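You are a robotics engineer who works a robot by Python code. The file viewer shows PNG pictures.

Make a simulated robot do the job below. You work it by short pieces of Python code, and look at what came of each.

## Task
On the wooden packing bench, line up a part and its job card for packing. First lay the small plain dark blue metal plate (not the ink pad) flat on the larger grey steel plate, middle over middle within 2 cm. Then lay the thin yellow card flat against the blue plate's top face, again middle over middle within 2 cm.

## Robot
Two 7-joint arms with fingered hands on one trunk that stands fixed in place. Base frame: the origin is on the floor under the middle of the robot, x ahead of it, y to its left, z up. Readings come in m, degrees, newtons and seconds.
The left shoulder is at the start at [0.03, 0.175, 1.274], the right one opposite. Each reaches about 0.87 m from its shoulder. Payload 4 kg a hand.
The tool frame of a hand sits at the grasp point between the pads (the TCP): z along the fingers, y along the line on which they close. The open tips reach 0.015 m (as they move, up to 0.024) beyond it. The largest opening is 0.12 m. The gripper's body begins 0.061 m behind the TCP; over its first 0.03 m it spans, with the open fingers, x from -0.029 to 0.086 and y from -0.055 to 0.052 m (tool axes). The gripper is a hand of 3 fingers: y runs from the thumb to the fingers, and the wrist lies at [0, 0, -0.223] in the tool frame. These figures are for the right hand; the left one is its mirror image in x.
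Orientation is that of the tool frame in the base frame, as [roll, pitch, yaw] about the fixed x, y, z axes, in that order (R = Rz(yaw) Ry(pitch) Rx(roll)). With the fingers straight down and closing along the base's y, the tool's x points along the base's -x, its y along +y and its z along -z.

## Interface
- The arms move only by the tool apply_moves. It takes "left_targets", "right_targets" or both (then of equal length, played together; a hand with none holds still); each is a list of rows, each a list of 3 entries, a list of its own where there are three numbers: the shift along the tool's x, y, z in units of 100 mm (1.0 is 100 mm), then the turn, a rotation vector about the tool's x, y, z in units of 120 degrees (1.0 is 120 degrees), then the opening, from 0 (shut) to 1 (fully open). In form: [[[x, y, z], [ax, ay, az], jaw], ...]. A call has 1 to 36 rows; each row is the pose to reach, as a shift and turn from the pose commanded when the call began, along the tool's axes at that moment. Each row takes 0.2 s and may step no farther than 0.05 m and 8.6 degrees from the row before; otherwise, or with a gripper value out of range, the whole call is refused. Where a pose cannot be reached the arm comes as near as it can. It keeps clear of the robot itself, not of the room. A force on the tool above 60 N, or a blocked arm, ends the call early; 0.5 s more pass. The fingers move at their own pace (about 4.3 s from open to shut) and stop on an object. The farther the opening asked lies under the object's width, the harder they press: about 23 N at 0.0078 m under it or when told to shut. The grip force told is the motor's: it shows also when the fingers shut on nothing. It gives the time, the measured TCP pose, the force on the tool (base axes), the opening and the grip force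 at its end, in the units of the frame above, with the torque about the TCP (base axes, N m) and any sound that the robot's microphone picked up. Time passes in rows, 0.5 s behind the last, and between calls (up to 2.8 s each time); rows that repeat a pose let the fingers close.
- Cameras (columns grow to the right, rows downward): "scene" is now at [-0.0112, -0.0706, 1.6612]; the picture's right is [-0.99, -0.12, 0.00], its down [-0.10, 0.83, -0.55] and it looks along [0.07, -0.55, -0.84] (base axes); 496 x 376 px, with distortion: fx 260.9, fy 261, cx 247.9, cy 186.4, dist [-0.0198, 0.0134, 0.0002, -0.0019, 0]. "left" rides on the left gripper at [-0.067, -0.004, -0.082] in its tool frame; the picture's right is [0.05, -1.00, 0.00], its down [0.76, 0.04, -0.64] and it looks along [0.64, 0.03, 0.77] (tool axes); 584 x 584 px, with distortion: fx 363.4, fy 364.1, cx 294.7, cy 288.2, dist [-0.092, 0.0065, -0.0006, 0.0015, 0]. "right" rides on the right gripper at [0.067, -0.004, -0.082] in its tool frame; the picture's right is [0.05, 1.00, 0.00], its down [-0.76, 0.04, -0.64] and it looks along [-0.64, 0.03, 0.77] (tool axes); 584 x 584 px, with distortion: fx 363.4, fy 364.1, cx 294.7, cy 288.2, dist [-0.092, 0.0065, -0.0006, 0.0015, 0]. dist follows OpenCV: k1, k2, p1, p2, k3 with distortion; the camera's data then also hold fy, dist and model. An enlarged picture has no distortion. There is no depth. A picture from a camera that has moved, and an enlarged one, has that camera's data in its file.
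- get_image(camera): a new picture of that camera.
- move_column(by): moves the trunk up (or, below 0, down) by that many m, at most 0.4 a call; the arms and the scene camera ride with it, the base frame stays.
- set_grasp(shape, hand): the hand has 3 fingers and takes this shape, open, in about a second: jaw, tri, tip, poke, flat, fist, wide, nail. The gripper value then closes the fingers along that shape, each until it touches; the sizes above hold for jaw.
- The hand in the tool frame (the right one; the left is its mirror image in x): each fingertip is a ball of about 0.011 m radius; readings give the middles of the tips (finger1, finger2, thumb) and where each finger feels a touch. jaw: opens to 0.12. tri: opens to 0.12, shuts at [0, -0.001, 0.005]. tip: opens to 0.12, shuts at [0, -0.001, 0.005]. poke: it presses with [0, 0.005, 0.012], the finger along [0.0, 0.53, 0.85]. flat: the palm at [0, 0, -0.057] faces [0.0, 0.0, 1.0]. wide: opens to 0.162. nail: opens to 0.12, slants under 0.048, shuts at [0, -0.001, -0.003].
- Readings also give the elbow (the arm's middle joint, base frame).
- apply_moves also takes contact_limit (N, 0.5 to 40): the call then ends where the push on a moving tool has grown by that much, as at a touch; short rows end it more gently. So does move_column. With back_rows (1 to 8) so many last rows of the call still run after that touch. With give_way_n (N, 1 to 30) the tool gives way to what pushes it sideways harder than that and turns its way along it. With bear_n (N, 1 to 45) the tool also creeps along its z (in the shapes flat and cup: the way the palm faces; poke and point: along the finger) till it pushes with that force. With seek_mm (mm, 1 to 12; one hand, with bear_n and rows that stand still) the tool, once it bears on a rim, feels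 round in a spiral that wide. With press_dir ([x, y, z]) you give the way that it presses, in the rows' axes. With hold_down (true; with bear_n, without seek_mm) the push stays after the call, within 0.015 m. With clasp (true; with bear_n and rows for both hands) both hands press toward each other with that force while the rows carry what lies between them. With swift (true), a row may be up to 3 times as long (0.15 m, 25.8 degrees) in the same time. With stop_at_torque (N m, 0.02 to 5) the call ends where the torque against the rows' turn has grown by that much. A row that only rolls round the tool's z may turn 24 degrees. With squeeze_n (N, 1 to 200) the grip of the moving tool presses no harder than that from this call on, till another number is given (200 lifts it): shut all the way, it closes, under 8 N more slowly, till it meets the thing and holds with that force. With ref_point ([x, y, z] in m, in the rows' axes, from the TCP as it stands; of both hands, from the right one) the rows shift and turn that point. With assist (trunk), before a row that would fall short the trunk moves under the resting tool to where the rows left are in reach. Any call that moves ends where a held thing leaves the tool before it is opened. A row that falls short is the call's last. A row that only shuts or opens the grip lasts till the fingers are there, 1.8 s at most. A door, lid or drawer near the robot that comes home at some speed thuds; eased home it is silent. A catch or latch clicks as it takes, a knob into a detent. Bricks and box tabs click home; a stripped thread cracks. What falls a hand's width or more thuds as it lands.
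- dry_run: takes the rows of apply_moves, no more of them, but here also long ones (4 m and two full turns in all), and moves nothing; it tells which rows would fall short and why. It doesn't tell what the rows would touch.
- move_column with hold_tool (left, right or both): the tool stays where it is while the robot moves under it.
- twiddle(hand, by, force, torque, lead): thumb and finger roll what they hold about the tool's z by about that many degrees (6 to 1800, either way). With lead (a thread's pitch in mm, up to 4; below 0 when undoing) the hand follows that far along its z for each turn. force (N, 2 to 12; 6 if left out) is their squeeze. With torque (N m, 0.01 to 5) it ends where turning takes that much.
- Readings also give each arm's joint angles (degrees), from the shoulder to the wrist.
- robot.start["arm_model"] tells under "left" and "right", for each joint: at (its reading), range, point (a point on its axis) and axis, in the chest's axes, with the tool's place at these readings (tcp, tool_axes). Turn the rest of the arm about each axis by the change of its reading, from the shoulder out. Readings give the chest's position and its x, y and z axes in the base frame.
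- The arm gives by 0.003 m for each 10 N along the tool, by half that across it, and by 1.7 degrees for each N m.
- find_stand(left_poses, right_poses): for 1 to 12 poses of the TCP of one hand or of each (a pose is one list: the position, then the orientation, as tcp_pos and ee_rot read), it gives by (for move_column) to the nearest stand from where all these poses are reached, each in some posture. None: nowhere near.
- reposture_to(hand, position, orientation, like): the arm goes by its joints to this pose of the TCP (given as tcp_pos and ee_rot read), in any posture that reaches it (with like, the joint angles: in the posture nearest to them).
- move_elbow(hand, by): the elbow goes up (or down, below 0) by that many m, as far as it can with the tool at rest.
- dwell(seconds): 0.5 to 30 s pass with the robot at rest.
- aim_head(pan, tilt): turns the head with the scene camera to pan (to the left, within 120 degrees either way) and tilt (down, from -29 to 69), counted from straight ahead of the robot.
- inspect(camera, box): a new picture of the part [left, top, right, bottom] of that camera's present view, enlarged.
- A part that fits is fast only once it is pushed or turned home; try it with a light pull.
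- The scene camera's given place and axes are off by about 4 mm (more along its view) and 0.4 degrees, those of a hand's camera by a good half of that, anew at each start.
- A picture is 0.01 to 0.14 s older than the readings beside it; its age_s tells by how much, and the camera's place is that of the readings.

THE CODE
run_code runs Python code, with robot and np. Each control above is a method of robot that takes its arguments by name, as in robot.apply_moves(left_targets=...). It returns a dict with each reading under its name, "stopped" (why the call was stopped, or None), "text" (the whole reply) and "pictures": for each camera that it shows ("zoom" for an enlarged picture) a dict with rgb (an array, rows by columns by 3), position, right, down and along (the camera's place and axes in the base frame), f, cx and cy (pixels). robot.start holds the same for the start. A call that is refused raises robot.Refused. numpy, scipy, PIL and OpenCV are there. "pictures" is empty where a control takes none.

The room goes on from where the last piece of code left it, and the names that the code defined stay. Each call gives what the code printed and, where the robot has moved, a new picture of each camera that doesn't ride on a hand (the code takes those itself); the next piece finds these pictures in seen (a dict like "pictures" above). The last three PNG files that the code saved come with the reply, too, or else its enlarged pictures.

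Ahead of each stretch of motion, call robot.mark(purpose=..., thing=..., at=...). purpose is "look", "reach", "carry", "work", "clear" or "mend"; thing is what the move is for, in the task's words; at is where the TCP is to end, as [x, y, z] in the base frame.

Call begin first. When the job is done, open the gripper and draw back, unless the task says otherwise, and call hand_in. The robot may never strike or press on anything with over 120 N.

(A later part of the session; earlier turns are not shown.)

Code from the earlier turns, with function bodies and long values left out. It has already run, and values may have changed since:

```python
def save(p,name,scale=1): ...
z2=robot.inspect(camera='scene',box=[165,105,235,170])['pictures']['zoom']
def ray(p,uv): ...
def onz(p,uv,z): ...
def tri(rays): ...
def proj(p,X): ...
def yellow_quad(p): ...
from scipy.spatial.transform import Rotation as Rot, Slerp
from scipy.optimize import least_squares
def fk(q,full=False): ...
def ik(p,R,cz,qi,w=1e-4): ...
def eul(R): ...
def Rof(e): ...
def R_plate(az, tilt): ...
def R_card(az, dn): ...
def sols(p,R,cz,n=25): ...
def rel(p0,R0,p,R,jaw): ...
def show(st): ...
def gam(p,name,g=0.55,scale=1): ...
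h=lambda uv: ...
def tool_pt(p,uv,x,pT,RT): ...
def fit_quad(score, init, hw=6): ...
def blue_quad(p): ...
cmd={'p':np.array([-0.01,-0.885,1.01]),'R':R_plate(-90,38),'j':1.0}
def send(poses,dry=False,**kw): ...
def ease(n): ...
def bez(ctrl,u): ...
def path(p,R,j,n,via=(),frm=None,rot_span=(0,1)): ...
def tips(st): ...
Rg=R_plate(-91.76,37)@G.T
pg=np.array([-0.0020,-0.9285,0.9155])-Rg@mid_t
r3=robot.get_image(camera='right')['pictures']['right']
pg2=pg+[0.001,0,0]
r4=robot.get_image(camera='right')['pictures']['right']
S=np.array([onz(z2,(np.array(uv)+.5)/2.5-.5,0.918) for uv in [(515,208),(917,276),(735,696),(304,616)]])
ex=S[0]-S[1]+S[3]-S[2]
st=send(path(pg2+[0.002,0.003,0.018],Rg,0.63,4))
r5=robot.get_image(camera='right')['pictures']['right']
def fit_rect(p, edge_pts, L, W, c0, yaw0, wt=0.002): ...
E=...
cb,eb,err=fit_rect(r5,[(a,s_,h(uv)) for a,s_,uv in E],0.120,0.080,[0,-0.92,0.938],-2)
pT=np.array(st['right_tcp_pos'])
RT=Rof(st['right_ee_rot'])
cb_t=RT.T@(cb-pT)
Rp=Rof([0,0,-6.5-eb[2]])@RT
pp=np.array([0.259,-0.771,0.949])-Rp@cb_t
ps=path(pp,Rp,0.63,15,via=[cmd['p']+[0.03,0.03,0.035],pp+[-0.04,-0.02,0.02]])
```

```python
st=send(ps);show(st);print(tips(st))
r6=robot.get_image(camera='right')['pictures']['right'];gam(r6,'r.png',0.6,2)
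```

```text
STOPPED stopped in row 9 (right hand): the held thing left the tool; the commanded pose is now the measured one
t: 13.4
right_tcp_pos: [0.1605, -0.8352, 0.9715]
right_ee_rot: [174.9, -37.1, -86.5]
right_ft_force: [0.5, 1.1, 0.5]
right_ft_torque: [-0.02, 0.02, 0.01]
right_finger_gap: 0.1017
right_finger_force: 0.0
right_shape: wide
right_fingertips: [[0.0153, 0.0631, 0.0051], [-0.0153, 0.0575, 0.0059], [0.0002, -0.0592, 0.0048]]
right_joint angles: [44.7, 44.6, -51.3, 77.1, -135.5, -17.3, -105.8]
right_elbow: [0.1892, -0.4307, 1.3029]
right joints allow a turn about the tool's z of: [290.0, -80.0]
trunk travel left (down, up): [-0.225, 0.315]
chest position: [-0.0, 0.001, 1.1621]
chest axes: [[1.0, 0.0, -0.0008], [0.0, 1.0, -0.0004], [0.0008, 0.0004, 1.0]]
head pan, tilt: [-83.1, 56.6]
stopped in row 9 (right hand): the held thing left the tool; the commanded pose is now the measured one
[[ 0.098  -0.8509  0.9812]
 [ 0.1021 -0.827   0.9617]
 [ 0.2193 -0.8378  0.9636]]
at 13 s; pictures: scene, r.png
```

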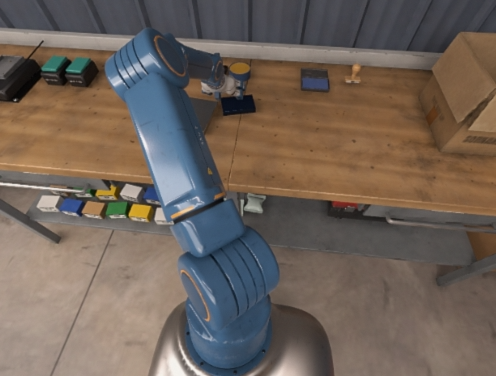

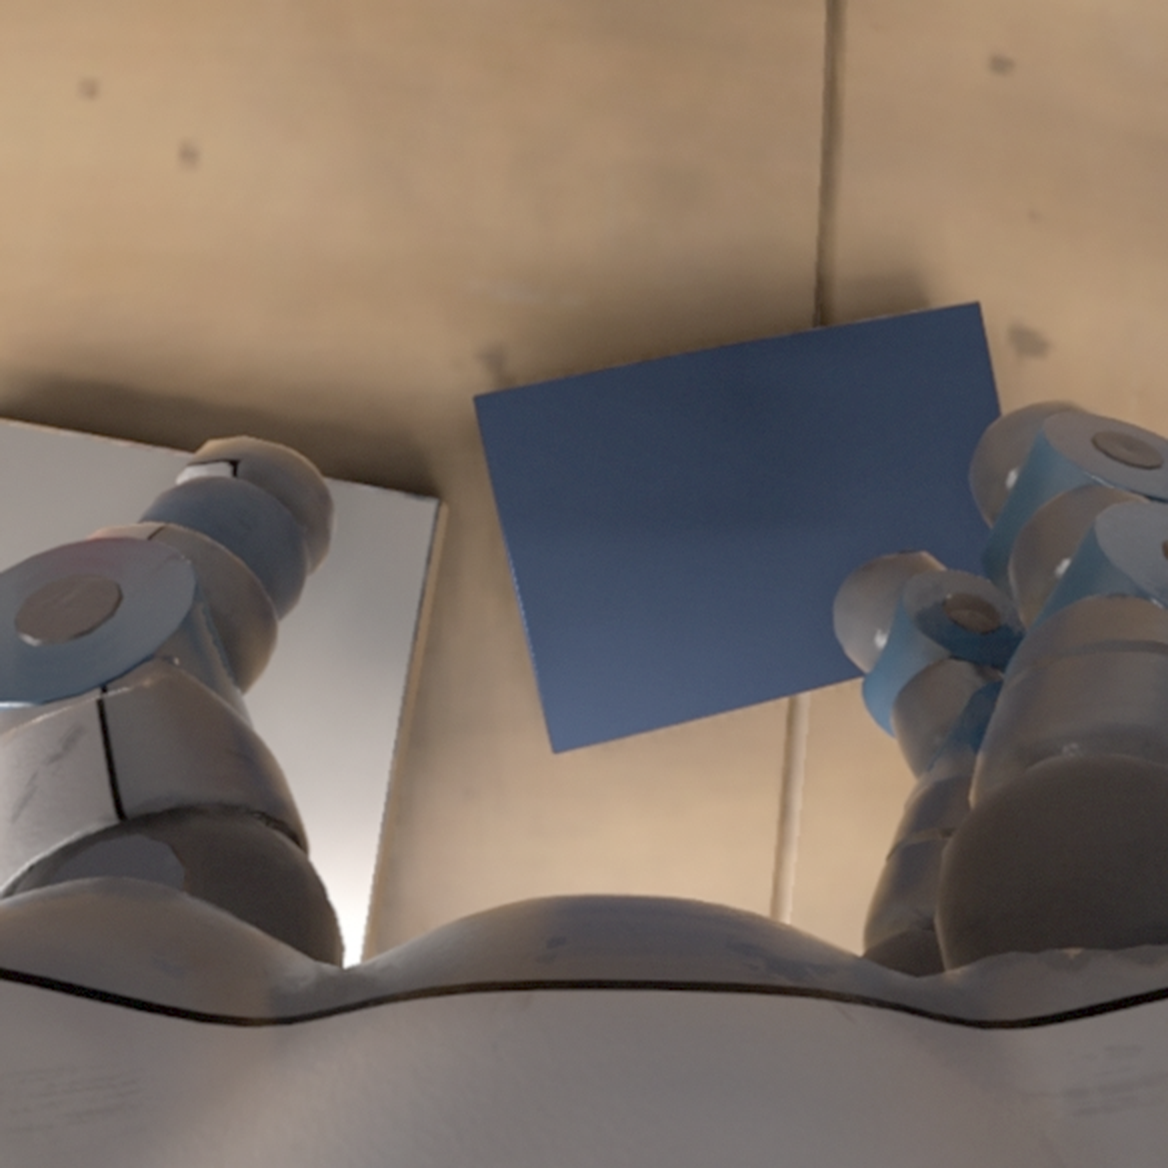

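```python
cmd['j']=0.63
r6=robot.get_image(camera='right')['pictures']['right']
Q=np.array([onz(r6,h(uv),0.9195) for uv in [(474,397),(979,302),(553,753)]]);cB=(Q[1]+Q[2])/2;ex=Q[0]-Q[1]
print(Q,cB,np.linalg.norm(ex),np.linalg.norm(Q[0]-Q[2]),np.degrees(np.arctan2(ex[1],ex[0])))
Q2=np.array([onz(r6,h(uv),0.9195) for uv in [(440,500),(0,418),(362,950)]]);print(Q2)
for i in (1,2):
    e=Q2[i]-Q2[0];print(np.degrees(np.arctan2(e[1],e[0])))
zz=robot.inspect(camera='scene',box=[180,50,290,135])['pictures']['zoom'];gam(zz,'zz.png',0.8,2)
qn=np.array(st['right_joint angles'])
for t in (0,5,10,13,16,20):
    for cz in (1.162,1.13):
        print(t,cz,*ik([cB[0],cB[1],0.917],R_plate(-77,t),cz,qn))
```

```text
[[ 0.1839 -0.8691  0.9195]
 [ 0.0668 -0.9011  0.9195]
 [ 0.1629 -0.7915  0.9195]] [ 0.1148 -0.8463  0.9195] 0.12142033972703002 0.08032448764670196 15.32254990077694
[[ 0.1901 -0.8465  0.9195]
 [ 0.2868 -0.8597  0.9195]
 [ 0.2046 -0.7438  0.9195]]
-7.7910651636907025
81.94580368019473
0 1.162 [  78.5563   67.1545  -37.6559   12.8566 -145.791   -79.3563  -99.6436] 0.027452345634624828
0 1.13 [  77.9996   64.6653  -41.6905   12.856  -142.2969  -82.3779  -99.9619] 0.02718384783634221
5 1.162 [  78.8959   67.1713  -35.9977   12.8572 -146.589   -75.9569  -99.8065] 0.012008215346395268
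5 1.13 [  78.3897   64.5775  -39.3989   12.8568 -143.698   -78.99   -100.0361] 0.01169339268093017
10 1.162 [  73.5896   63.4986  -45.8876   25.8452 -136.1435  -67.788  -105.8558] 5.438743347371404e-07
10 1.13 [  72.9186   60.4074  -46.4818   26.6116 -136.687   -70.3032 -105.8877] 5.146445404508121e-07
13 1.162 [  69.7197   59.052   -44.6765   37.9586 -136.2032  -59.5221 -110.6177] 2.289850439876612e-07
13 1.13 [  68.9539   56.0412  -45.5736   38.4687 -136.998   -62.1397 -110.3334] 2.2700875723891296e-07
16 1.162 [  67.5285   56.0533  -43.5181   45.8228 -135.4844  -52.8808 -114.2341] 1.4371437987453138e-07
16 1.13 [  66.5972   53.0448  -44.6959   46.316  -136.4635  -55.5248 -113.712 ] 1.4520530098026645e-07
20 1.162 [  65.7865   52.8267  -41.592    53.9067 -133.8562  -44.8832 -118.8655] 8.680629096534726e-08
20 1.13 [  64.5906   49.8125  -43.1888   54.4447 -135.0448  -47.5582 -118.0029] 8.870810167578088e-08
at 13 s; pictures: zz.png
```

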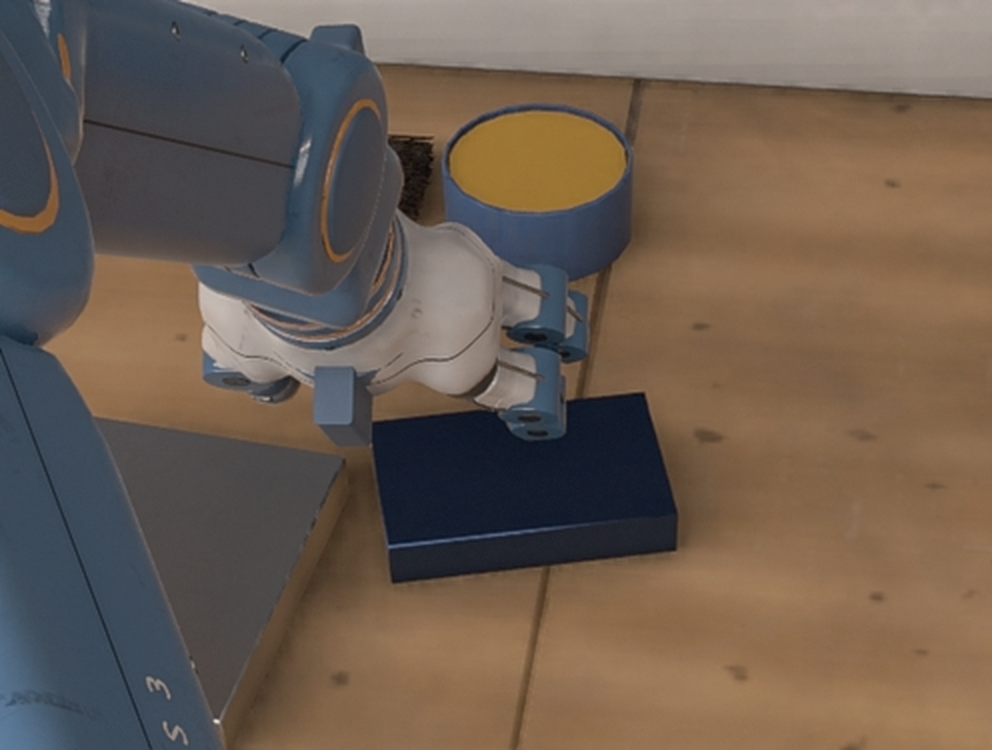

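```python
cB=np.array([0.1150,-0.8460,0]);azb=-74.7
dvec=np.array([np.cos(np.radians(azb)),np.sin(np.radians(azb)),0])
def Gof(u):
    u=np.array(u)/np.linalg.norm(u);z=np.array([0,0,1.])-u[2]*u;z/=np.linalg.norm(z);return np.stack([np.cross(u,z),u,z],1)
G2=Gof([-0.015,0.096,0.001]);mt=np.array([-0.0075,-0.001,0.011])
Rh1=R_plate(azb,31)@G2.T;Rh2=R_plate(azb,15)@G2.T
ph1=cB+dvec*0.066+[0,0,0.914]-Rh1@mt
ph2=cB+dvec*(0.053-0.07)+[0,0,0.914]-Rh2@mt
cB2=cB-dvec*0.07
Rv=R_plate(azb-90,0);pv=cB2+[0,0,0.965]
A1=path(ph1,Rh1,0.48,7,via=[ph1+dvec*0.006+[0,0,0.05],ph1+dvec*0.003+[0,0,0.03]])
A2=path(ph2,Rh2,0.48,7,frm=A1[-1])
A3=path(pv,Rv,0.68,16,via=[ph2+dvec*0.01+[0,0,0.07],pv+[0,0,0.02]],frm=A2[-1],rot_span=(0.1,1))
ps=A1+A2+A3
def steps(ps):
    a=[(cmd['p'],cmd['R'],0)]+ps
    return max(np.linalg.norm(a[i+1][0]-a[i][0]) for i in range(len(ps))),max(np.degrees(Rot.from_matrix(a[i][1].T@a[i+1][1]).magnitude()) for i in range(len(ps)))
print(steps(ps),Rv)
evec=np.cross([0,0,1],dvec)
for p,R,j in ps:
    w=0.011+0.162*j/2
    T=p+np.array([[.015,w,.011],[-.015,w,.011],[0,-w,.010]])@R.T-cB
    print(np.round(np.c_[T@dvec,T@evec,T[:,2]].ravel(),3))
print(send(ps,dry=True))
```

```text
(np.float64(0.025638449157178025), np.float64(9.133298905087665)) [[-0.9646 -0.2639  0.    ]
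 [-0.2639  0.9646  0.    ]
 [ 0.      0.     -1.    ]]
[ 0.023 -0.028  0.977 -0.001 -0.024  0.959  0.038  0.093  0.96 ]
[ 0.048 -0.04   0.976  0.024 -0.037  0.959  0.055  0.078  0.959]
[ 0.069 -0.049  0.971  0.045 -0.047  0.954  0.068  0.065  0.954]
[ 0.082 -0.052  0.962  0.057 -0.053  0.945  0.073  0.057  0.945]
[ 0.089 -0.051  0.949  0.063 -0.053  0.934  0.071  0.053  0.933]
[ 0.091 -0.049  0.938  0.065 -0.052  0.922  0.068  0.051  0.922]
[ 0.092 -0.047  0.93   0.066 -0.051  0.915  0.066  0.049  0.914]
[ 0.085 -0.047  0.929  0.059 -0.051  0.915  0.058  0.049  0.914]
[ 0.073 -0.047  0.928  0.047 -0.051  0.915  0.047  0.049  0.914]
[ 0.059 -0.047  0.927  0.032 -0.051  0.915  0.032  0.049  0.914]
[ 0.044 -0.047  0.925  0.017 -0.051  0.915  0.016  0.049  0.914]
[ 0.03  -0.047  0.924  0.002 -0.051  0.915  0.002  0.049  0.914]
[ 0.019 -0.047  0.923 -0.01  -0.051  0.915 -0.01   0.049  0.914]
[ 0.012 -0.047  0.922 -0.017 -0.051  0.915 -0.017  0.049  0.914]
[ 0.013 -0.047  0.928 -0.016 -0.052  0.921 -0.017  0.05   0.92 ]
[ 0.013 -0.048  0.936 -0.016 -0.053  0.929 -0.016  0.051  0.928]
[ 0.01  -0.05   0.945 -0.019 -0.053  0.937 -0.015  0.052  0.937]
[ 0.002 -0.053  0.952 -0.027 -0.053  0.945 -0.011  0.053  0.947]
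[-0.01  -0.056  0.959 -0.038 -0.051  0.952 -0.007  0.053  0.956]
[-0.024 -0.058  0.964 -0.052 -0.049  0.958 -0.005  0.052  0.963]
[-0.04  -0.058  0.968 -0.066 -0.045  0.962 -0.003  0.05   0.968]
[-0.057 -0.057  0.969 -0.081 -0.039  0.965 -0.003  0.047  0.971]
[-0.075 -0.053  0.969 -0.096 -0.033  0.965 -0.003  0.042  0.973]
[-0.091 -0.049  0.968 -0.109 -0.025  0.965 -0.003  0.036  0.972]
[-0.105 -0.043  0.966 -0.12  -0.017  0.963 -0.004  0.029  0.97 ]
[-0.117 -0.037  0.963 -0.127 -0.009  0.961 -0.004  0.022  0.967]
[-0.125 -0.03   0.96  -0.133 -0.001  0.959 -0.005  0.015  0.963]
[-0.131 -0.024  0.958 -0.135  0.006  0.957 -0.005  0.009  0.96 ]
[-0.134 -0.019  0.955 -0.136  0.011  0.955 -0.004  0.004  0.957]
[-0.136 -0.015  0.954 -0.136  0.015  0.954 -0.004  0.     0.955]
every row is in reach
right fingertips at the last pose, as now bent (base frame): [[0.066, -0.723, 0.959], [0.096, -0.721, 0.959], [0.113, -0.837, 0.96]]
at 13 s; pictures: scene
```

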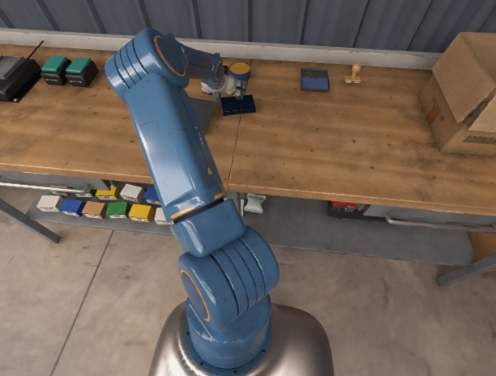

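```python
A3=path(pv,Rv,0.68,18,via=[ph2+dvec*0.01+[0,0,0.07],pv+[0,0,0.02]],frm=A2[-1],rot_span=(0.1,1))
ps=A1+A2+A3;print(steps(ps))
robot.mark(purpose='mend',thing='small plain dark blue metal plate',at=list(map(float,cB2+[0,0,0.924])))
st=send(ps);show(st);print(tips(st))
r7=robot.get_image(camera='right')['pictures']['right'];gam(r7,'r.png',0.6,2)
```

```text
(np.float64(0.025638449157178025), np.float64(8.125043240385697))
t: 20.1
right_tcp_pos: [0.0969, -0.7797, 0.9635]
right_ee_rot: [179.9, -0.2, -164.6]
right_ft_force: [-0.3, -0.8, -0.1]
right_ft_torque: [-0.01, -0.02, -0.01]
right_finger_gap: 0.1114
right_finger_force: 0.2
right_shape: wide
right_fingertips: [[0.0154, 0.0658, 0.0048], [-0.0147, 0.0664, 0.0051], [-0.0005, -0.0677, 0.0037]]
right_joint angles: [60.3, 53.6, -60.6, 50.8, -131.0, -74.5, -28.8]
right_elbow: [0.1429, -0.4808, 1.2451]
right joints allow a turn about the tool's z of: [200.0, -150.0]
trunk travel left (down, up): [-0.225, 0.315]
chest position: [-0.0, -0.0004, 1.1631]
chest axes: [[1.0, 0.0, -0.0003], [0.0, 1.0, 0.0003], [0.0003, -0.0003, 1.0]]
head pan, tilt: [-83.1, 56.6]
[[ 0.0646 -0.7203  0.9589]
 [ 0.0934 -0.7118  0.9585]
 [ 0.1153 -0.8448  0.9597]]
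at 20 s; pictures: scene, r.png
```

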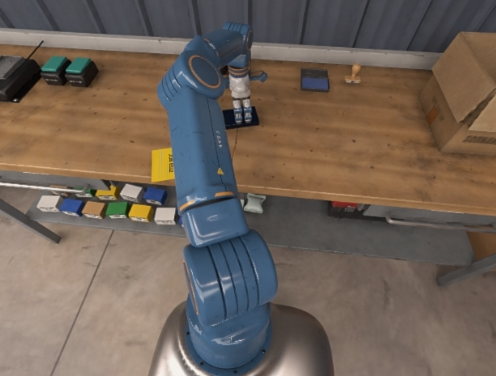

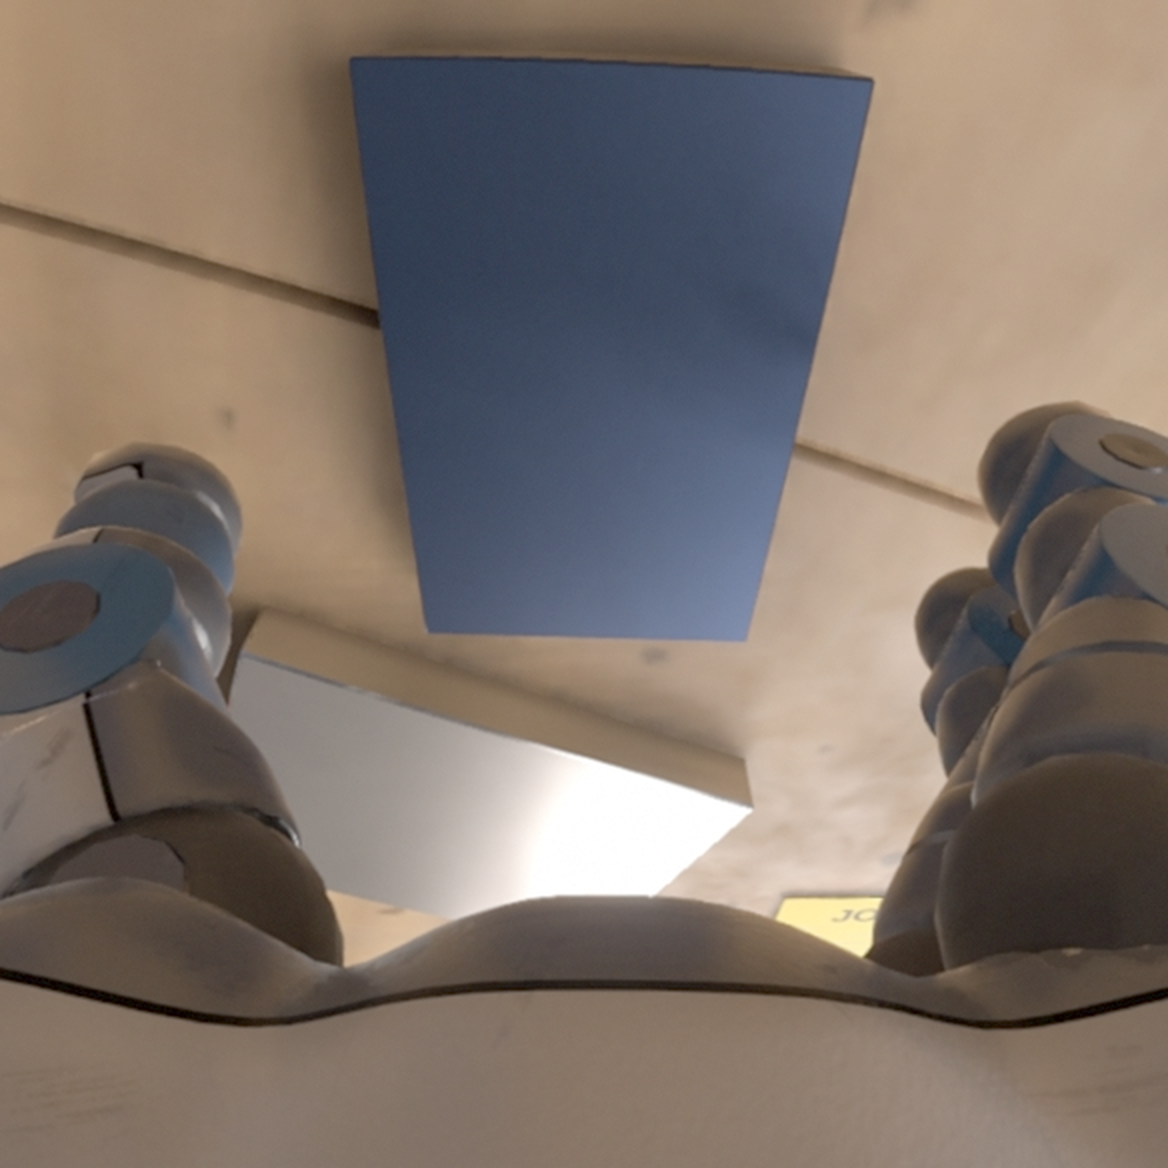

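```python
Q=np.array([onz(r7,h(uv),0.9195) for uv in [(351,57),(873,80),(746,641),(427,632)]]);cB3=Q.mean(0);ex=Q[3]-Q[0]+Q[2]-Q[1]
yb=np.degrees(np.arctan2(ex[1],ex[0]))
print(Q,cB3,[np.linalg.norm(Q[i]-Q[(i+1)%4]) for i in range(4)],yb)
print('steel',[onz(r7,h(uv),0.9195) for uv in [(240,652),(752,808)]],[onz(r7,h(uv),0.8995) for uv in [(262,611),(745,758)]])
Rv=R_plate(yb-180,0);pg=np.array([cB3[0],cB3[1],0.9205])
B1=path(pg,Rv,0.60,4)
Rp=R_plate(-187,0);pp=np.array([0.2575,-0.7725,0.9405])
B2=path(pp,Rp,0.3,12,via=[pg+[0,0,0.06],pp+[-0.03,0,0.03]],frm=B1[-1])
print(send(B1+B2,dry=True));print(ik(pp,Rp,1.163,np.array(st['right_joint angles'])))
```

```text
[[ 0.0501 -0.8321  0.9195]
 [ 0.0279 -0.7568  0.9195]
 [ 0.1418 -0.7227  0.9195]
 [ 0.1637 -0.7986  0.9195]] [ 0.0959 -0.7776  0.9195] [np.float64(0.07850156360095698), np.float64(0.11892994089379139), np.float64(0.07898462102071728), np.float64(0.1185052373556183)] 16.55262206404379
steel [array([ 0.1866, -0.8436,  0.9195]), array([ 0.2092, -0.6866,  0.9195])] [array([ 0.1912, -0.8444,  0.8995]), array([ 0.2097, -0.6853,  0.8995])]
every row is in reach
right fingertips at the last pose, as now bent (base frame): [[0.251, -0.707, 0.935], [0.281, -0.71, 0.935], [0.25, -0.84, 0.936]]
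(array([  56.8016,   65.162 ,  -61.6721,   25.2305, -129.1553,  -81.6153,   17.6041]), np.float64(3.0259321729444055e-07))
at 20 s; pictures: scene
```

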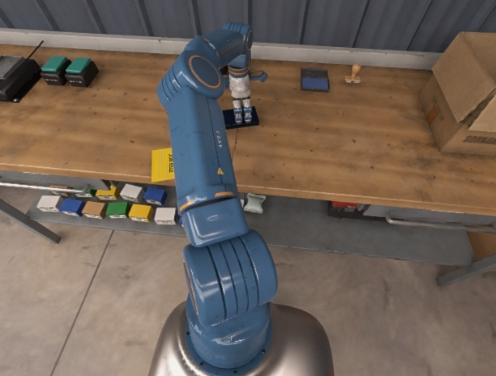

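```python
pg=np.array([0.0968,-0.7768,0.9200])
B1=path(pg,Rv,0.58,4)+[(pg,Rv,0.3)]
st=send(B1);show(st);print(tips(st))
r8=robot.get_image(camera='right')['pictures']['right'];gam(r8,'r.png',0.6,2)
```

```text
t: 22.5
right_tcp_pos: [0.0993, -0.7777, 0.9195]
right_ee_rot: [179.6, -0.1, -163.4]
right_ft_force: [1.3, -0.3, 0.3]
right_ft_torque: [0.04, 0.03, 0.01]
right_finger_gap: 0.074
right_finger_force: 22.7
right_shape: wide
right_fingertips: [[0.0148, 0.046, 0.0053], [-0.0151, 0.0459, 0.0058], [-0.0003, -0.0503, 0.0031]]
right_touch: [[0.0152, 0.0386, 0.0039], [-0.015, 0.0392, 0.0047], [0.0002, -0.0413, 0.0033]]
right_joint angles: [61.2, 57.5, -58.9, 51.2, -129.2, -70.6, -30.4]
right_elbow: [0.1433, -0.4829, 1.225]
right joints allow a turn about the tool's z of: [210.0, -150.0]
trunk travel left (down, up): [-0.225, 0.315]
chest position: [0.0001, -0.0004, 1.1631]
chest axes: [[1.0, 0.0, -0.0004], [0.0, 1.0, 0.0003], [0.0004, -0.0003, 1.0]]
head pan, tilt: [-83.1, 56.6]
[[ 0.072  -0.7378  0.9145]
 [ 0.1006 -0.7294  0.914 ]
 [ 0.1139 -0.8258  0.916 ]]
at 23 s; pictures: scene, r.png
```

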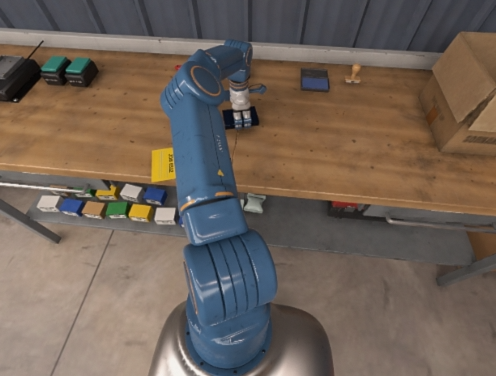

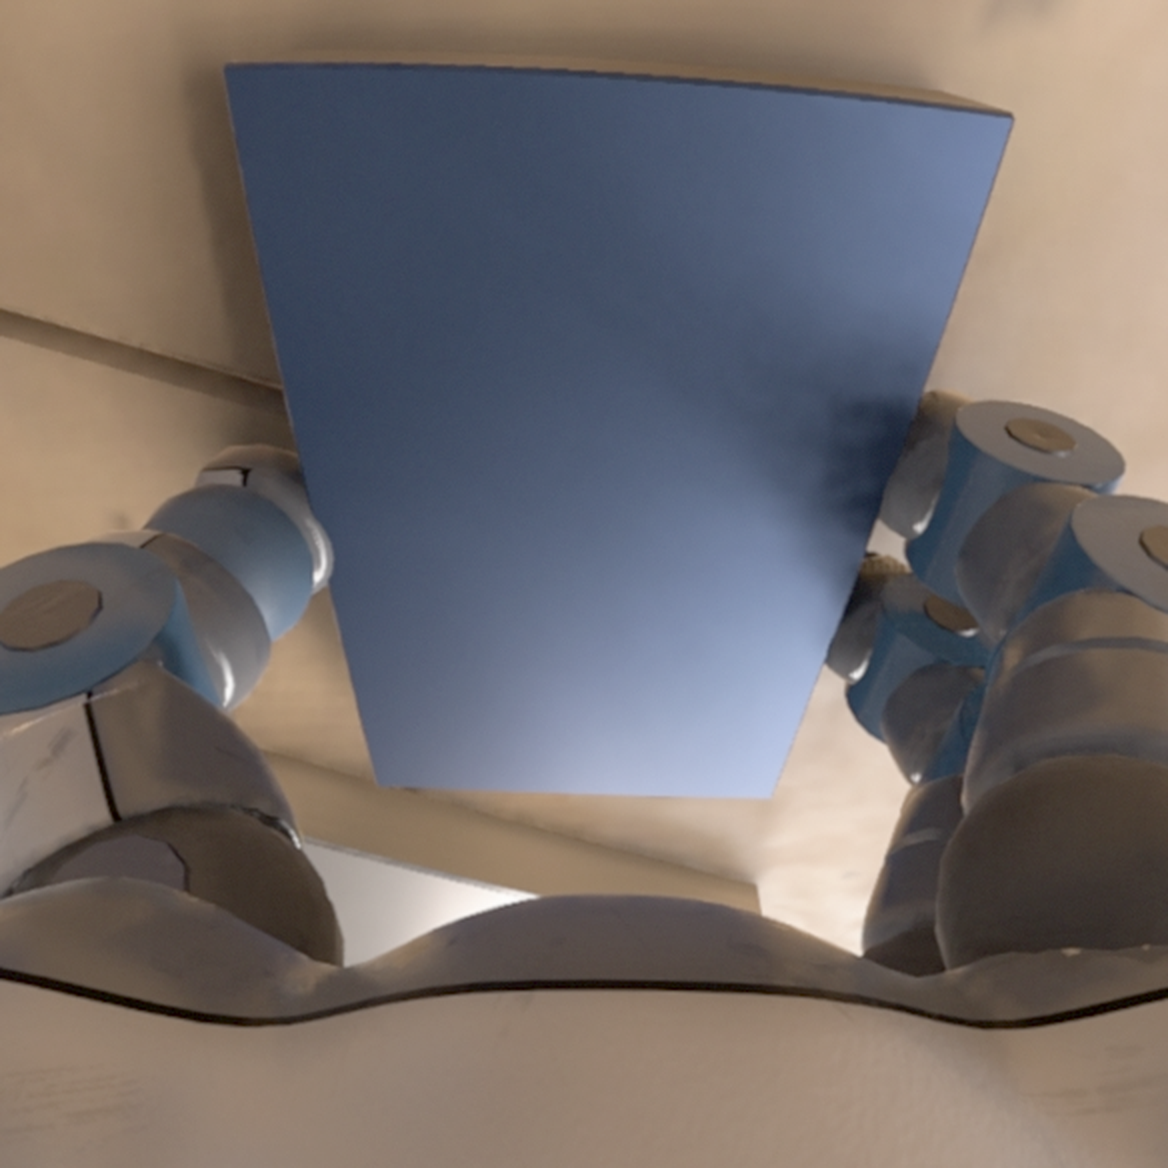

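```python
def fit4(p,uvs,L,W,c0,yaw0):
    sg=[(-1,-1),(-1,1),(1,1),(1,-1)];E=[]
    for (a,b),uv in zip(sg,uvs):E+=[(0,a,h(uv)),(1,b,h(uv))]
    return fit_rect(p,E,L,W,c0,yaw0)
cb,eb,err=fit4(r8,[(225,65),(1013,116),(772,798),(378,785)],0.12,0.08,[0.097,-0.777,0.92],16);print(cb,eb,err)
pT=np.array(st['right_tcp_pos']);RT=Rof(st['right_ee_rot']);cb_t=RT.T@(cb-pT);print(cb_t)
Rp=R_plate(-187.3,0);pp=np.array([0.258,-0.7727,0])-Rp@cb_t;pp[2]=0.949
robot.mark(purpose='carry',thing='small plain dark blue metal plate',at=[float(pp[0]),float(pp[1]),0.94])
B2=path(pp,Rp,0.3,11,via=[pg+[0,0,0.045],pg+[0.02,0,0.045],pp+[-0.03,0,0.015]],rot_span=(0.1,1))
print(np.array([p for p,_,_ in B2]),steps(B2))
st=send(B2);show(st);print(tips(st))
r9=robot.get_image(camera='right')['pictures']['right'];gam(r9,'r.png',0.6,2)
```

```text
[ 0.0984 -0.7782  0.9191] [ 0.3821 -0.43   16.5817] 0.0001756380058431442
[ 0.001  -0.0003  0.0004]
[[ 0.0971 -0.7768  0.9279]
 [ 0.099  -0.7768  0.938 ]
 [ 0.1046 -0.7767  0.9478]
 [ 0.1163 -0.7764  0.9553]
 [ 0.1354 -0.7758  0.9598]
 [ 0.1609 -0.7751  0.9614]
 [ 0.1897 -0.7742  0.9607]
 [ 0.217  -0.7734  0.9584]
 [ 0.2386 -0.7729  0.9551]
 [ 0.2524 -0.7726  0.9516]
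 [ 0.259  -0.7726  0.949 ]] (np.float64(0.028807977917172052), np.float64(3.1859249772493636))
t: 25.2
right_tcp_pos: [0.2608, -0.7725, 0.9476]
right_ee_rot: [179.8, 0.0, 172.9]
right_ft_force: [-1.0, -1.1, -5.4]
right_ft_torque: [0.02, -0.02, 0.01]
right_finger_gap: 0.074
right_finger_force: 23.4
right_shape: wide
right_fingertips: [[0.0146, 0.0467, 0.0054], [-0.0153, 0.0471, 0.0056], [-0.0003, -0.0503, 0.0031]]
right_touch: [[0.0141, 0.0395, 0.005], [-0.0152, 0.0397, 0.0051], [0.0001, -0.0408, 0.0032]]
right_joint angles: [56.3, 64.5, -61.9, 25.2, -129.3, -82.4, 18.0]
right_elbow: [0.1736, -0.4745, 1.1923]
right joints allow a turn about the tool's z of: [150.0, -200.0]
trunk travel left (down, up): [-0.225, 0.315]
chest position: [0.0008, 0.0002, 1.1631]
chest axes: [[1.0, 0.0, -0.0004], [0.0, 1.0, 0.001], [0.0004, -0.001, 1.0]]
head pan, tilt: [-83.1, 56.6]
[[ 0.2521 -0.7243  0.9424]
 [ 0.2818 -0.7276  0.9422]
 [ 0.2549 -0.8224  0.9443]]
at 25 s; pictures: scene, r.png
```

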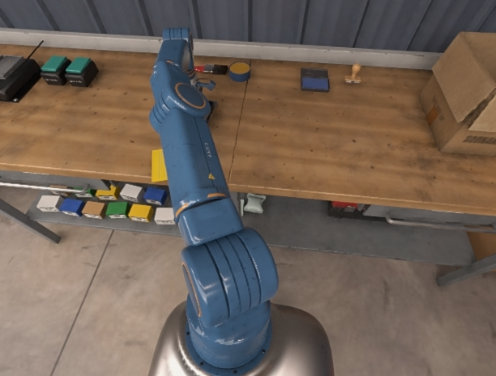

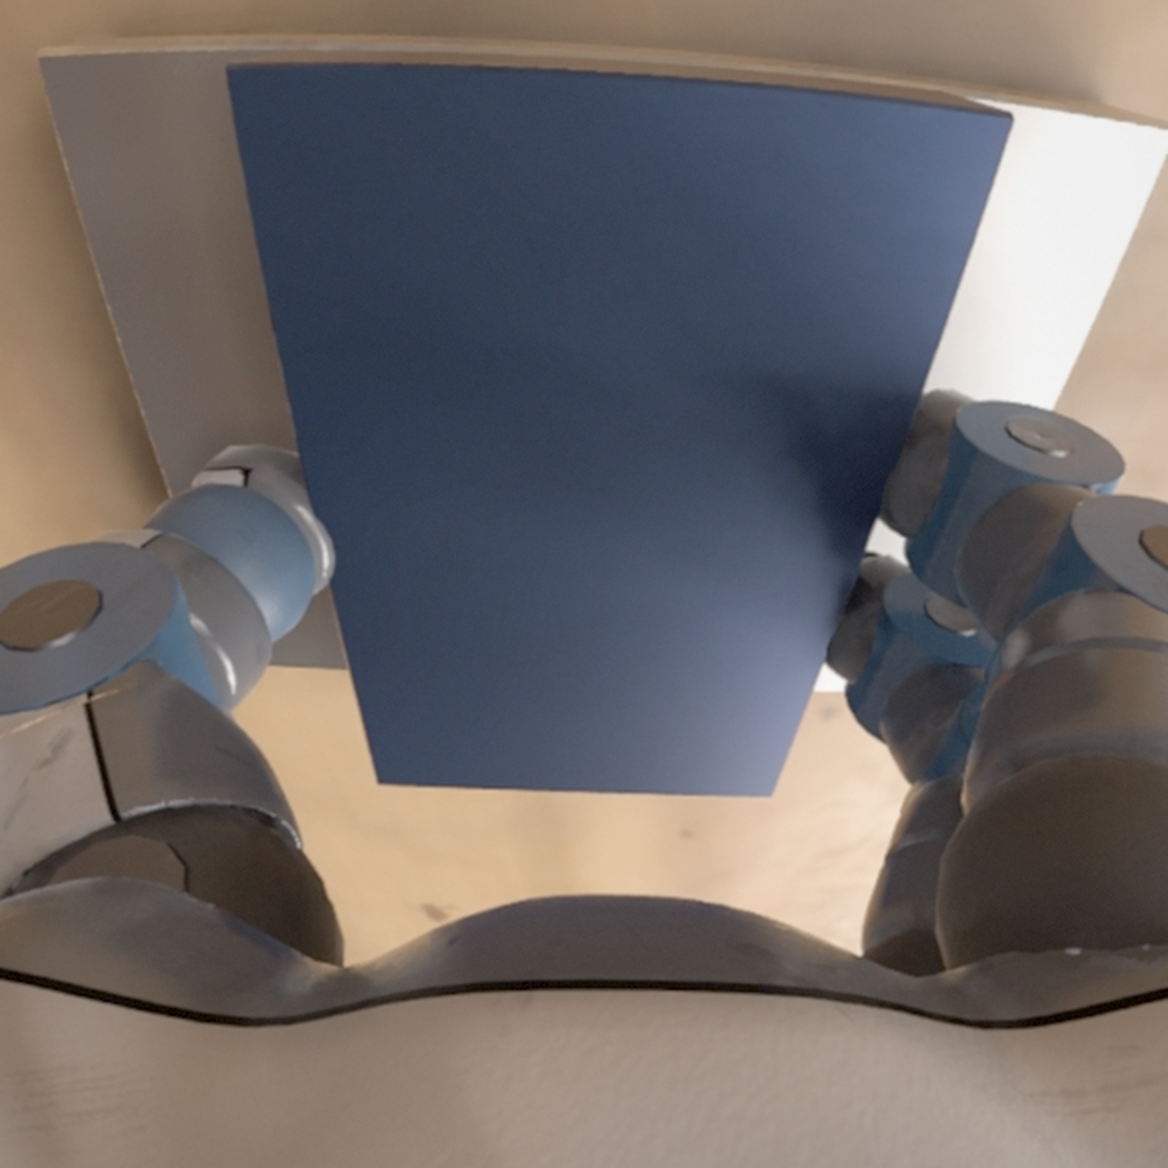

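```python
cb,eb,err=fit4(r9,[(227,67),(1012,116),(772,796),(378,783)],0.12,0.08,[0.26,-0.772,0.947],-7);print(cb,eb,err)
E=[(0,-1,(40,57)),(1,-1,(40,57)),(1,-1,(168,493)),(0,-1,(1160,126)),(1,1,(1160,170)),(1,1,(1056,405)),(0,1,(280,666)),(0,1,(830,692))]
cs,es,err=fit_rect(r9,[(a,s_,h(uv)) for a,s_,uv in E],0.120,0.160,[0.26,-0.772,0.919],-7,wt=0.1);print(cs,es,err)
```

```text
[ 0.2608 -0.7734  0.948 ] [ 0.219  -0.3116 -7.1016] 3.883400023819289e-05
[ 0.2609 -0.7732  0.919 ] [ 0.2405  0.0064 -7.5772] 0.0005603216344528261
at 25 s; pictures: none, as the robot has not moved
```

```python
pd_=np.array([pp[0]-0.0015,pp[1],0.9375])
st=send(path(pd_,R_plate(-187.6,0),0.3,4),contact_limit=6);show(st);print(tips(st))
```

```text
t: 26.2
right_tcp_pos: [0.2587, -0.7741, 0.9381]
right_ee_rot: [179.8, 0.1, 172.4]
right_ft_force: [-0.2, 0.0, -0.3]
right_ft_torque: [0.18, -0.01, -0.02]
right_finger_gap: 0.074
right_finger_force: 22.6
right_shape: wide
right_fingertips: [[0.0146, 0.0467, 0.0054], [-0.0153, 0.0471, 0.0056], [-0.0003, -0.0503, 0.0031]]
right_touch: [[0.0153, 0.0395, 0.0057], [-0.0151, 0.039, 0.0048], [0.0011, -0.041, 0.0035]]
right_joint angles: [57.1, 65.5, -61.7, 24.4, -128.8, -82.0, 18.5]
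right_elbow: [0.171, -0.4792, 1.1837]
right joints allow a turn about the tool's z of: [150.0, -190.0]
trunk travel left (down, up): [-0.225, 0.315]
chest position: [-0.0, -0.0016, 1.1643]
chest axes: [[1.0, 0.0, -0.0005], [0.0, 1.0, 0.0003], [0.0005, -0.0003, 1.0]]
head pan, tilt: [-83.1, 56.6]
[[ 0.2504 -0.7259  0.9328]
 [ 0.2801 -0.7294  0.9327]
 [ 0.2524 -0.824   0.9348]]
at 26 s; pictures: scene
```

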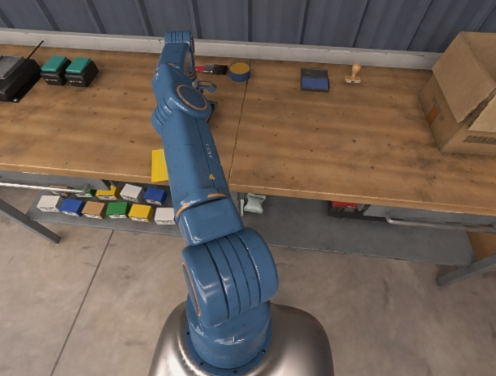

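```python
np.set_printoptions(precision=3,suppress=True,linewidth=170)
azc=-72.4;hc=np.array([np.cos(np.radians(azc)),np.sin(np.radians(azc)),0])
cC=np.array([0.3125,-0.5515,0.9]);nearm=cC-hc*0.064
th=np.array([0,-0.052,0.003])
Rd=R_card(azc,25);pdr=nearm+hc*0.046+[0,0,0.011+0.025]-Rd@th
p_=cmd['p'].copy();R_=cmd['R']
C0=[(p_,R_,0.62)]
C1=path(pdr,Rd,0.5,18,via=[p_+[0,0,0.09],p_+[0.01,0.10,0.09],pdr+[-0.01,0.07,0.14],pdr+[-0.01,0.04,0.02]],frm=C0[-1],rot_span=(0.12,1))
def sim(ps,q,cz=1.163,wide=0.162,pr=True):
    for p,R,j in ps:
        q,e=ik(p,R,cz,q);w=0.011+wide*j/2
        T=p+np.array([[0,w,.005],[0,-w,.003]])@R.T
        if pr:print(np.round(q),round(e,4),'fing',T[0],'th',T[1],'wr',p-0.223*R[:,2])
    return q
q=sim(C0+C1,np.array(st['right_joint angles']));print(steps(C0+C1))
print(send(C0+C1,dry=True))
Rk=R_card(azc,13);pk=nearm-hc*0.025+hc*0.001
C2=path(pk,Rk,0,2,frm=C1[-1])
Rl=R_card(-7.5,18);pl=np.array([0.18,-0.763,0.95])
C3=path(pl,Rl,0,12,via=[pk+[0,0,0.08],pl+[0,0.08,0.05]],frm=C2[-1])
q=sim(C2+C3,q)
print(send(C0+C1+C2+C3,dry=True))
```

```text
[  57.   65.  -62.   25. -129.  -81.   18.] 0.0 fing [ 0.266 -0.712  0.932] th [ 0.249 -0.833  0.934] wr [ 0.258 -0.773  1.161]
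[  56.   64.  -62.   26. -129.  -82.   18.] 0.0 fing [ 0.266 -0.711  0.943] th [ 0.25  -0.832  0.945] wr [ 0.258 -0.772  1.171]
[  54.   62.  -63.   29. -130.  -82.   17.] 0.0 fing [ 0.266 -0.709  0.957] th [ 0.25  -0.829  0.959] wr [ 0.258 -0.769  1.185]
[  50.   59.  -64.   36. -131.  -81.   15.] 0.0 fing [ 0.267 -0.701  0.971] th [ 0.251 -0.821  0.973] wr [ 0.259 -0.761  1.199]
[  42.   54.  -66.   51. -132.  -73.    9.] 0.0 fing [ 0.267 -0.688  0.982] th [ 0.253 -0.806  0.99 ] wr [ 0.259 -0.736  1.212]
[  31.   49.  -69.   67. -134.  -63.    4.] 0.0 fing [ 0.268 -0.668  0.988] th [ 0.257 -0.784  1.005] wr [ 0.259 -0.697  1.222]
[  20.   45.  -73.   82. -134.  -52.   -0.] 0.0 fing [ 0.269 -0.64   0.991] th [ 0.262 -0.754  1.017] wr [ 0.259 -0.649  1.226]
[   9.   41.  -76.   96. -134.  -39.   -4.] 0.0 fing [ 0.271 -0.607  0.989] th [ 0.267 -0.716  1.025] wr [ 0.259 -0.594  1.224]
[  -2.   37.  -78.  109. -132.  -26.   -7.] 0.0 fing [ 0.273 -0.57   0.983] th [ 0.273 -0.675  1.029] wr [ 0.259 -0.536  1.215]
[ -11.   32.  -77.  120. -131.  -10.  -10.] 0.0 fing [ 0.276 -0.535  0.972] th [ 0.278 -0.633  1.027] wr [ 0.259 -0.478  1.199]
[ -13.   27.  -69.  129. -133.    7.   -7.] 0.0 fing [ 0.279 -0.504  0.957] th [ 0.284 -0.595  1.02 ] wr [ 0.258 -0.426  1.177]
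[ -10.   27.  -60.  136. -139.   22.    1.] 0.0 fing [ 0.282 -0.48   0.938] th [ 0.289 -0.564  1.008] wr [ 0.256 -0.382  1.15 ]
[  -7.   32.  -52.  140. -144.   34.   10.] 0.0 fing [ 0.284 -0.466  0.918] th [ 0.293 -0.542  0.994] wr [ 0.253 -0.35   1.119]
[  -4.   39.  -47.  142. -145.   44.   17.] 0.0 fing [ 0.286 -0.46   0.897] th [ 0.296 -0.529  0.979] wr [ 0.25  -0.328  1.087]
[  -2.   46.  -44.  141. -146.   52.   22.] 0.0 fing [ 0.288 -0.462  0.878] th [ 0.299 -0.523  0.964] wr [ 0.247 -0.317  1.057]
[   0.   52.  -43.  140. -146.   58.   25.] 0.0 fing [ 0.29  -0.47   0.863] th [ 0.302 -0.524  0.952] wr [ 0.244 -0.313  1.03 ]
[   0.   58.  -43.  138. -145.   61.   28.] 0.0 fing [ 0.292 -0.479  0.852] th [ 0.304 -0.527  0.943] wr [ 0.242 -0.313  1.009]
[   2.   61.  -43.  137. -145.   64.   29.] 0.0 fing [ 0.293 -0.488  0.845] th [ 0.306 -0.531  0.938] wr [ 0.24  -0.316  0.994]
[   2.   63.  -43.  135. -144.   66.   30.] 0.0 fing [ 0.294 -0.494  0.841] th [ 0.307 -0.534  0.936] wr [ 0.238 -0.318  0.984]
(np.float64(0.039687537626929795), np.float64(5.771932540209638))
every row is in reach
right fingertips at the last pose, as now bent (base frame): [[0.281, -0.502, 0.845], [0.31, -0.493, 0.845], [0.307, -0.535, 0.934]]
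[   0.   68.  -40.  137. -136.   74.   32.] 0.0 fing [ 0.291 -0.484  0.864] th [ 0.297 -0.502  0.924] wr [ 0.229 -0.288  0.968]
[  -2.   74.  -37.  138. -127.   81.   35.] 0.0 fing [ 0.287 -0.47   0.888] th [ 0.288 -0.473  0.91 ] wr [ 0.22  -0.261  0.95 ]
[  -3.   74.  -40.  140. -131.   81.   38.] 0.0 fing [ 0.286 -0.471  0.898] th [ 0.287 -0.474  0.92 ] wr [ 0.21  -0.265  0.961]
[  -3.   73.  -43.  144. -138.   85.   40.] 0.0 fing [ 0.283 -0.477  0.912] th [ 0.285 -0.479  0.933] wr [ 0.193 -0.277  0.976]
[  -0.   73.  -50.  147. -149.   90.   44.] 0.0 fing [ 0.277 -0.49   0.927] th [ 0.279 -0.493  0.949] wr [ 0.169 -0.3    0.992]
[ -13.  118.  -77.  147. -155.   78.   94.] 0.0025 fing [ 0.266 -0.514  0.942] th [ 0.268 -0.517  0.963] wr [ 0.138 -0.337  1.009]
[   3.  116.  -87.  144. -159.   96.   95.] 0.0 fing [ 0.251 -0.547  0.954] th [ 0.254 -0.549  0.976] wr [ 0.104 -0.387  1.023]
[  19.  114.  -96.  137. -162.  109.   96.] 0.0 fing [ 0.234 -0.587  0.962] th [ 0.237 -0.589  0.984] wr [ 0.069 -0.447  1.033]
[  34.  116. -107.  125. -158.  115.  101.] 0.0 fing [ 0.217 -0.629  0.965] th [ 0.221 -0.631  0.987] wr [ 0.036 -0.512  1.039]
[  48.  118. -118.  111. -151.  115.  106.] 0.0031 fing [ 0.202 -0.67   0.964] th [ 0.206 -0.672  0.986] wr [ 0.009 -0.575  1.04 ]
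[  60.  116. -127.   97. -146.  115.  106.] 0.0 fing [ 0.191 -0.706  0.959] th [ 0.196 -0.707  0.981] wr [-0.01  -0.633  1.037]
[  66.  112. -130.   83. -146.  115.  101.] 0.0 fing [ 0.185 -0.734  0.952] th [ 0.189 -0.735  0.973] wr [-0.023 -0.68   1.031]
[  71.  108. -132.   72. -147.  114.   97.] 0.0 fing [ 0.182 -0.753  0.944] th [ 0.187 -0.753  0.965] wr [-0.028 -0.714  1.024]
[  74.  106. -133.   63. -147.  113.   94.] 0.0 fing [ 0.181 -0.763  0.938] th [ 0.186 -0.764  0.96 ] wr [-0.03  -0.735  1.019]
right hand would fall short: row 25, 29, 30 (row 25: joint 4 at its end (1 is at the shoulder); short by 0.025 m and 6.0 degrees; another posture of the arm reaches the last pose; with assist the robot looks for a place from which the rows are in reach)
right fingertips at the last pose, as now bent (base frame): [[0.169, -0.778, 0.903], [0.173, -0.748, 0.903], [0.198, -0.767, 0.996]]
at 26 s; pictures: scene
```

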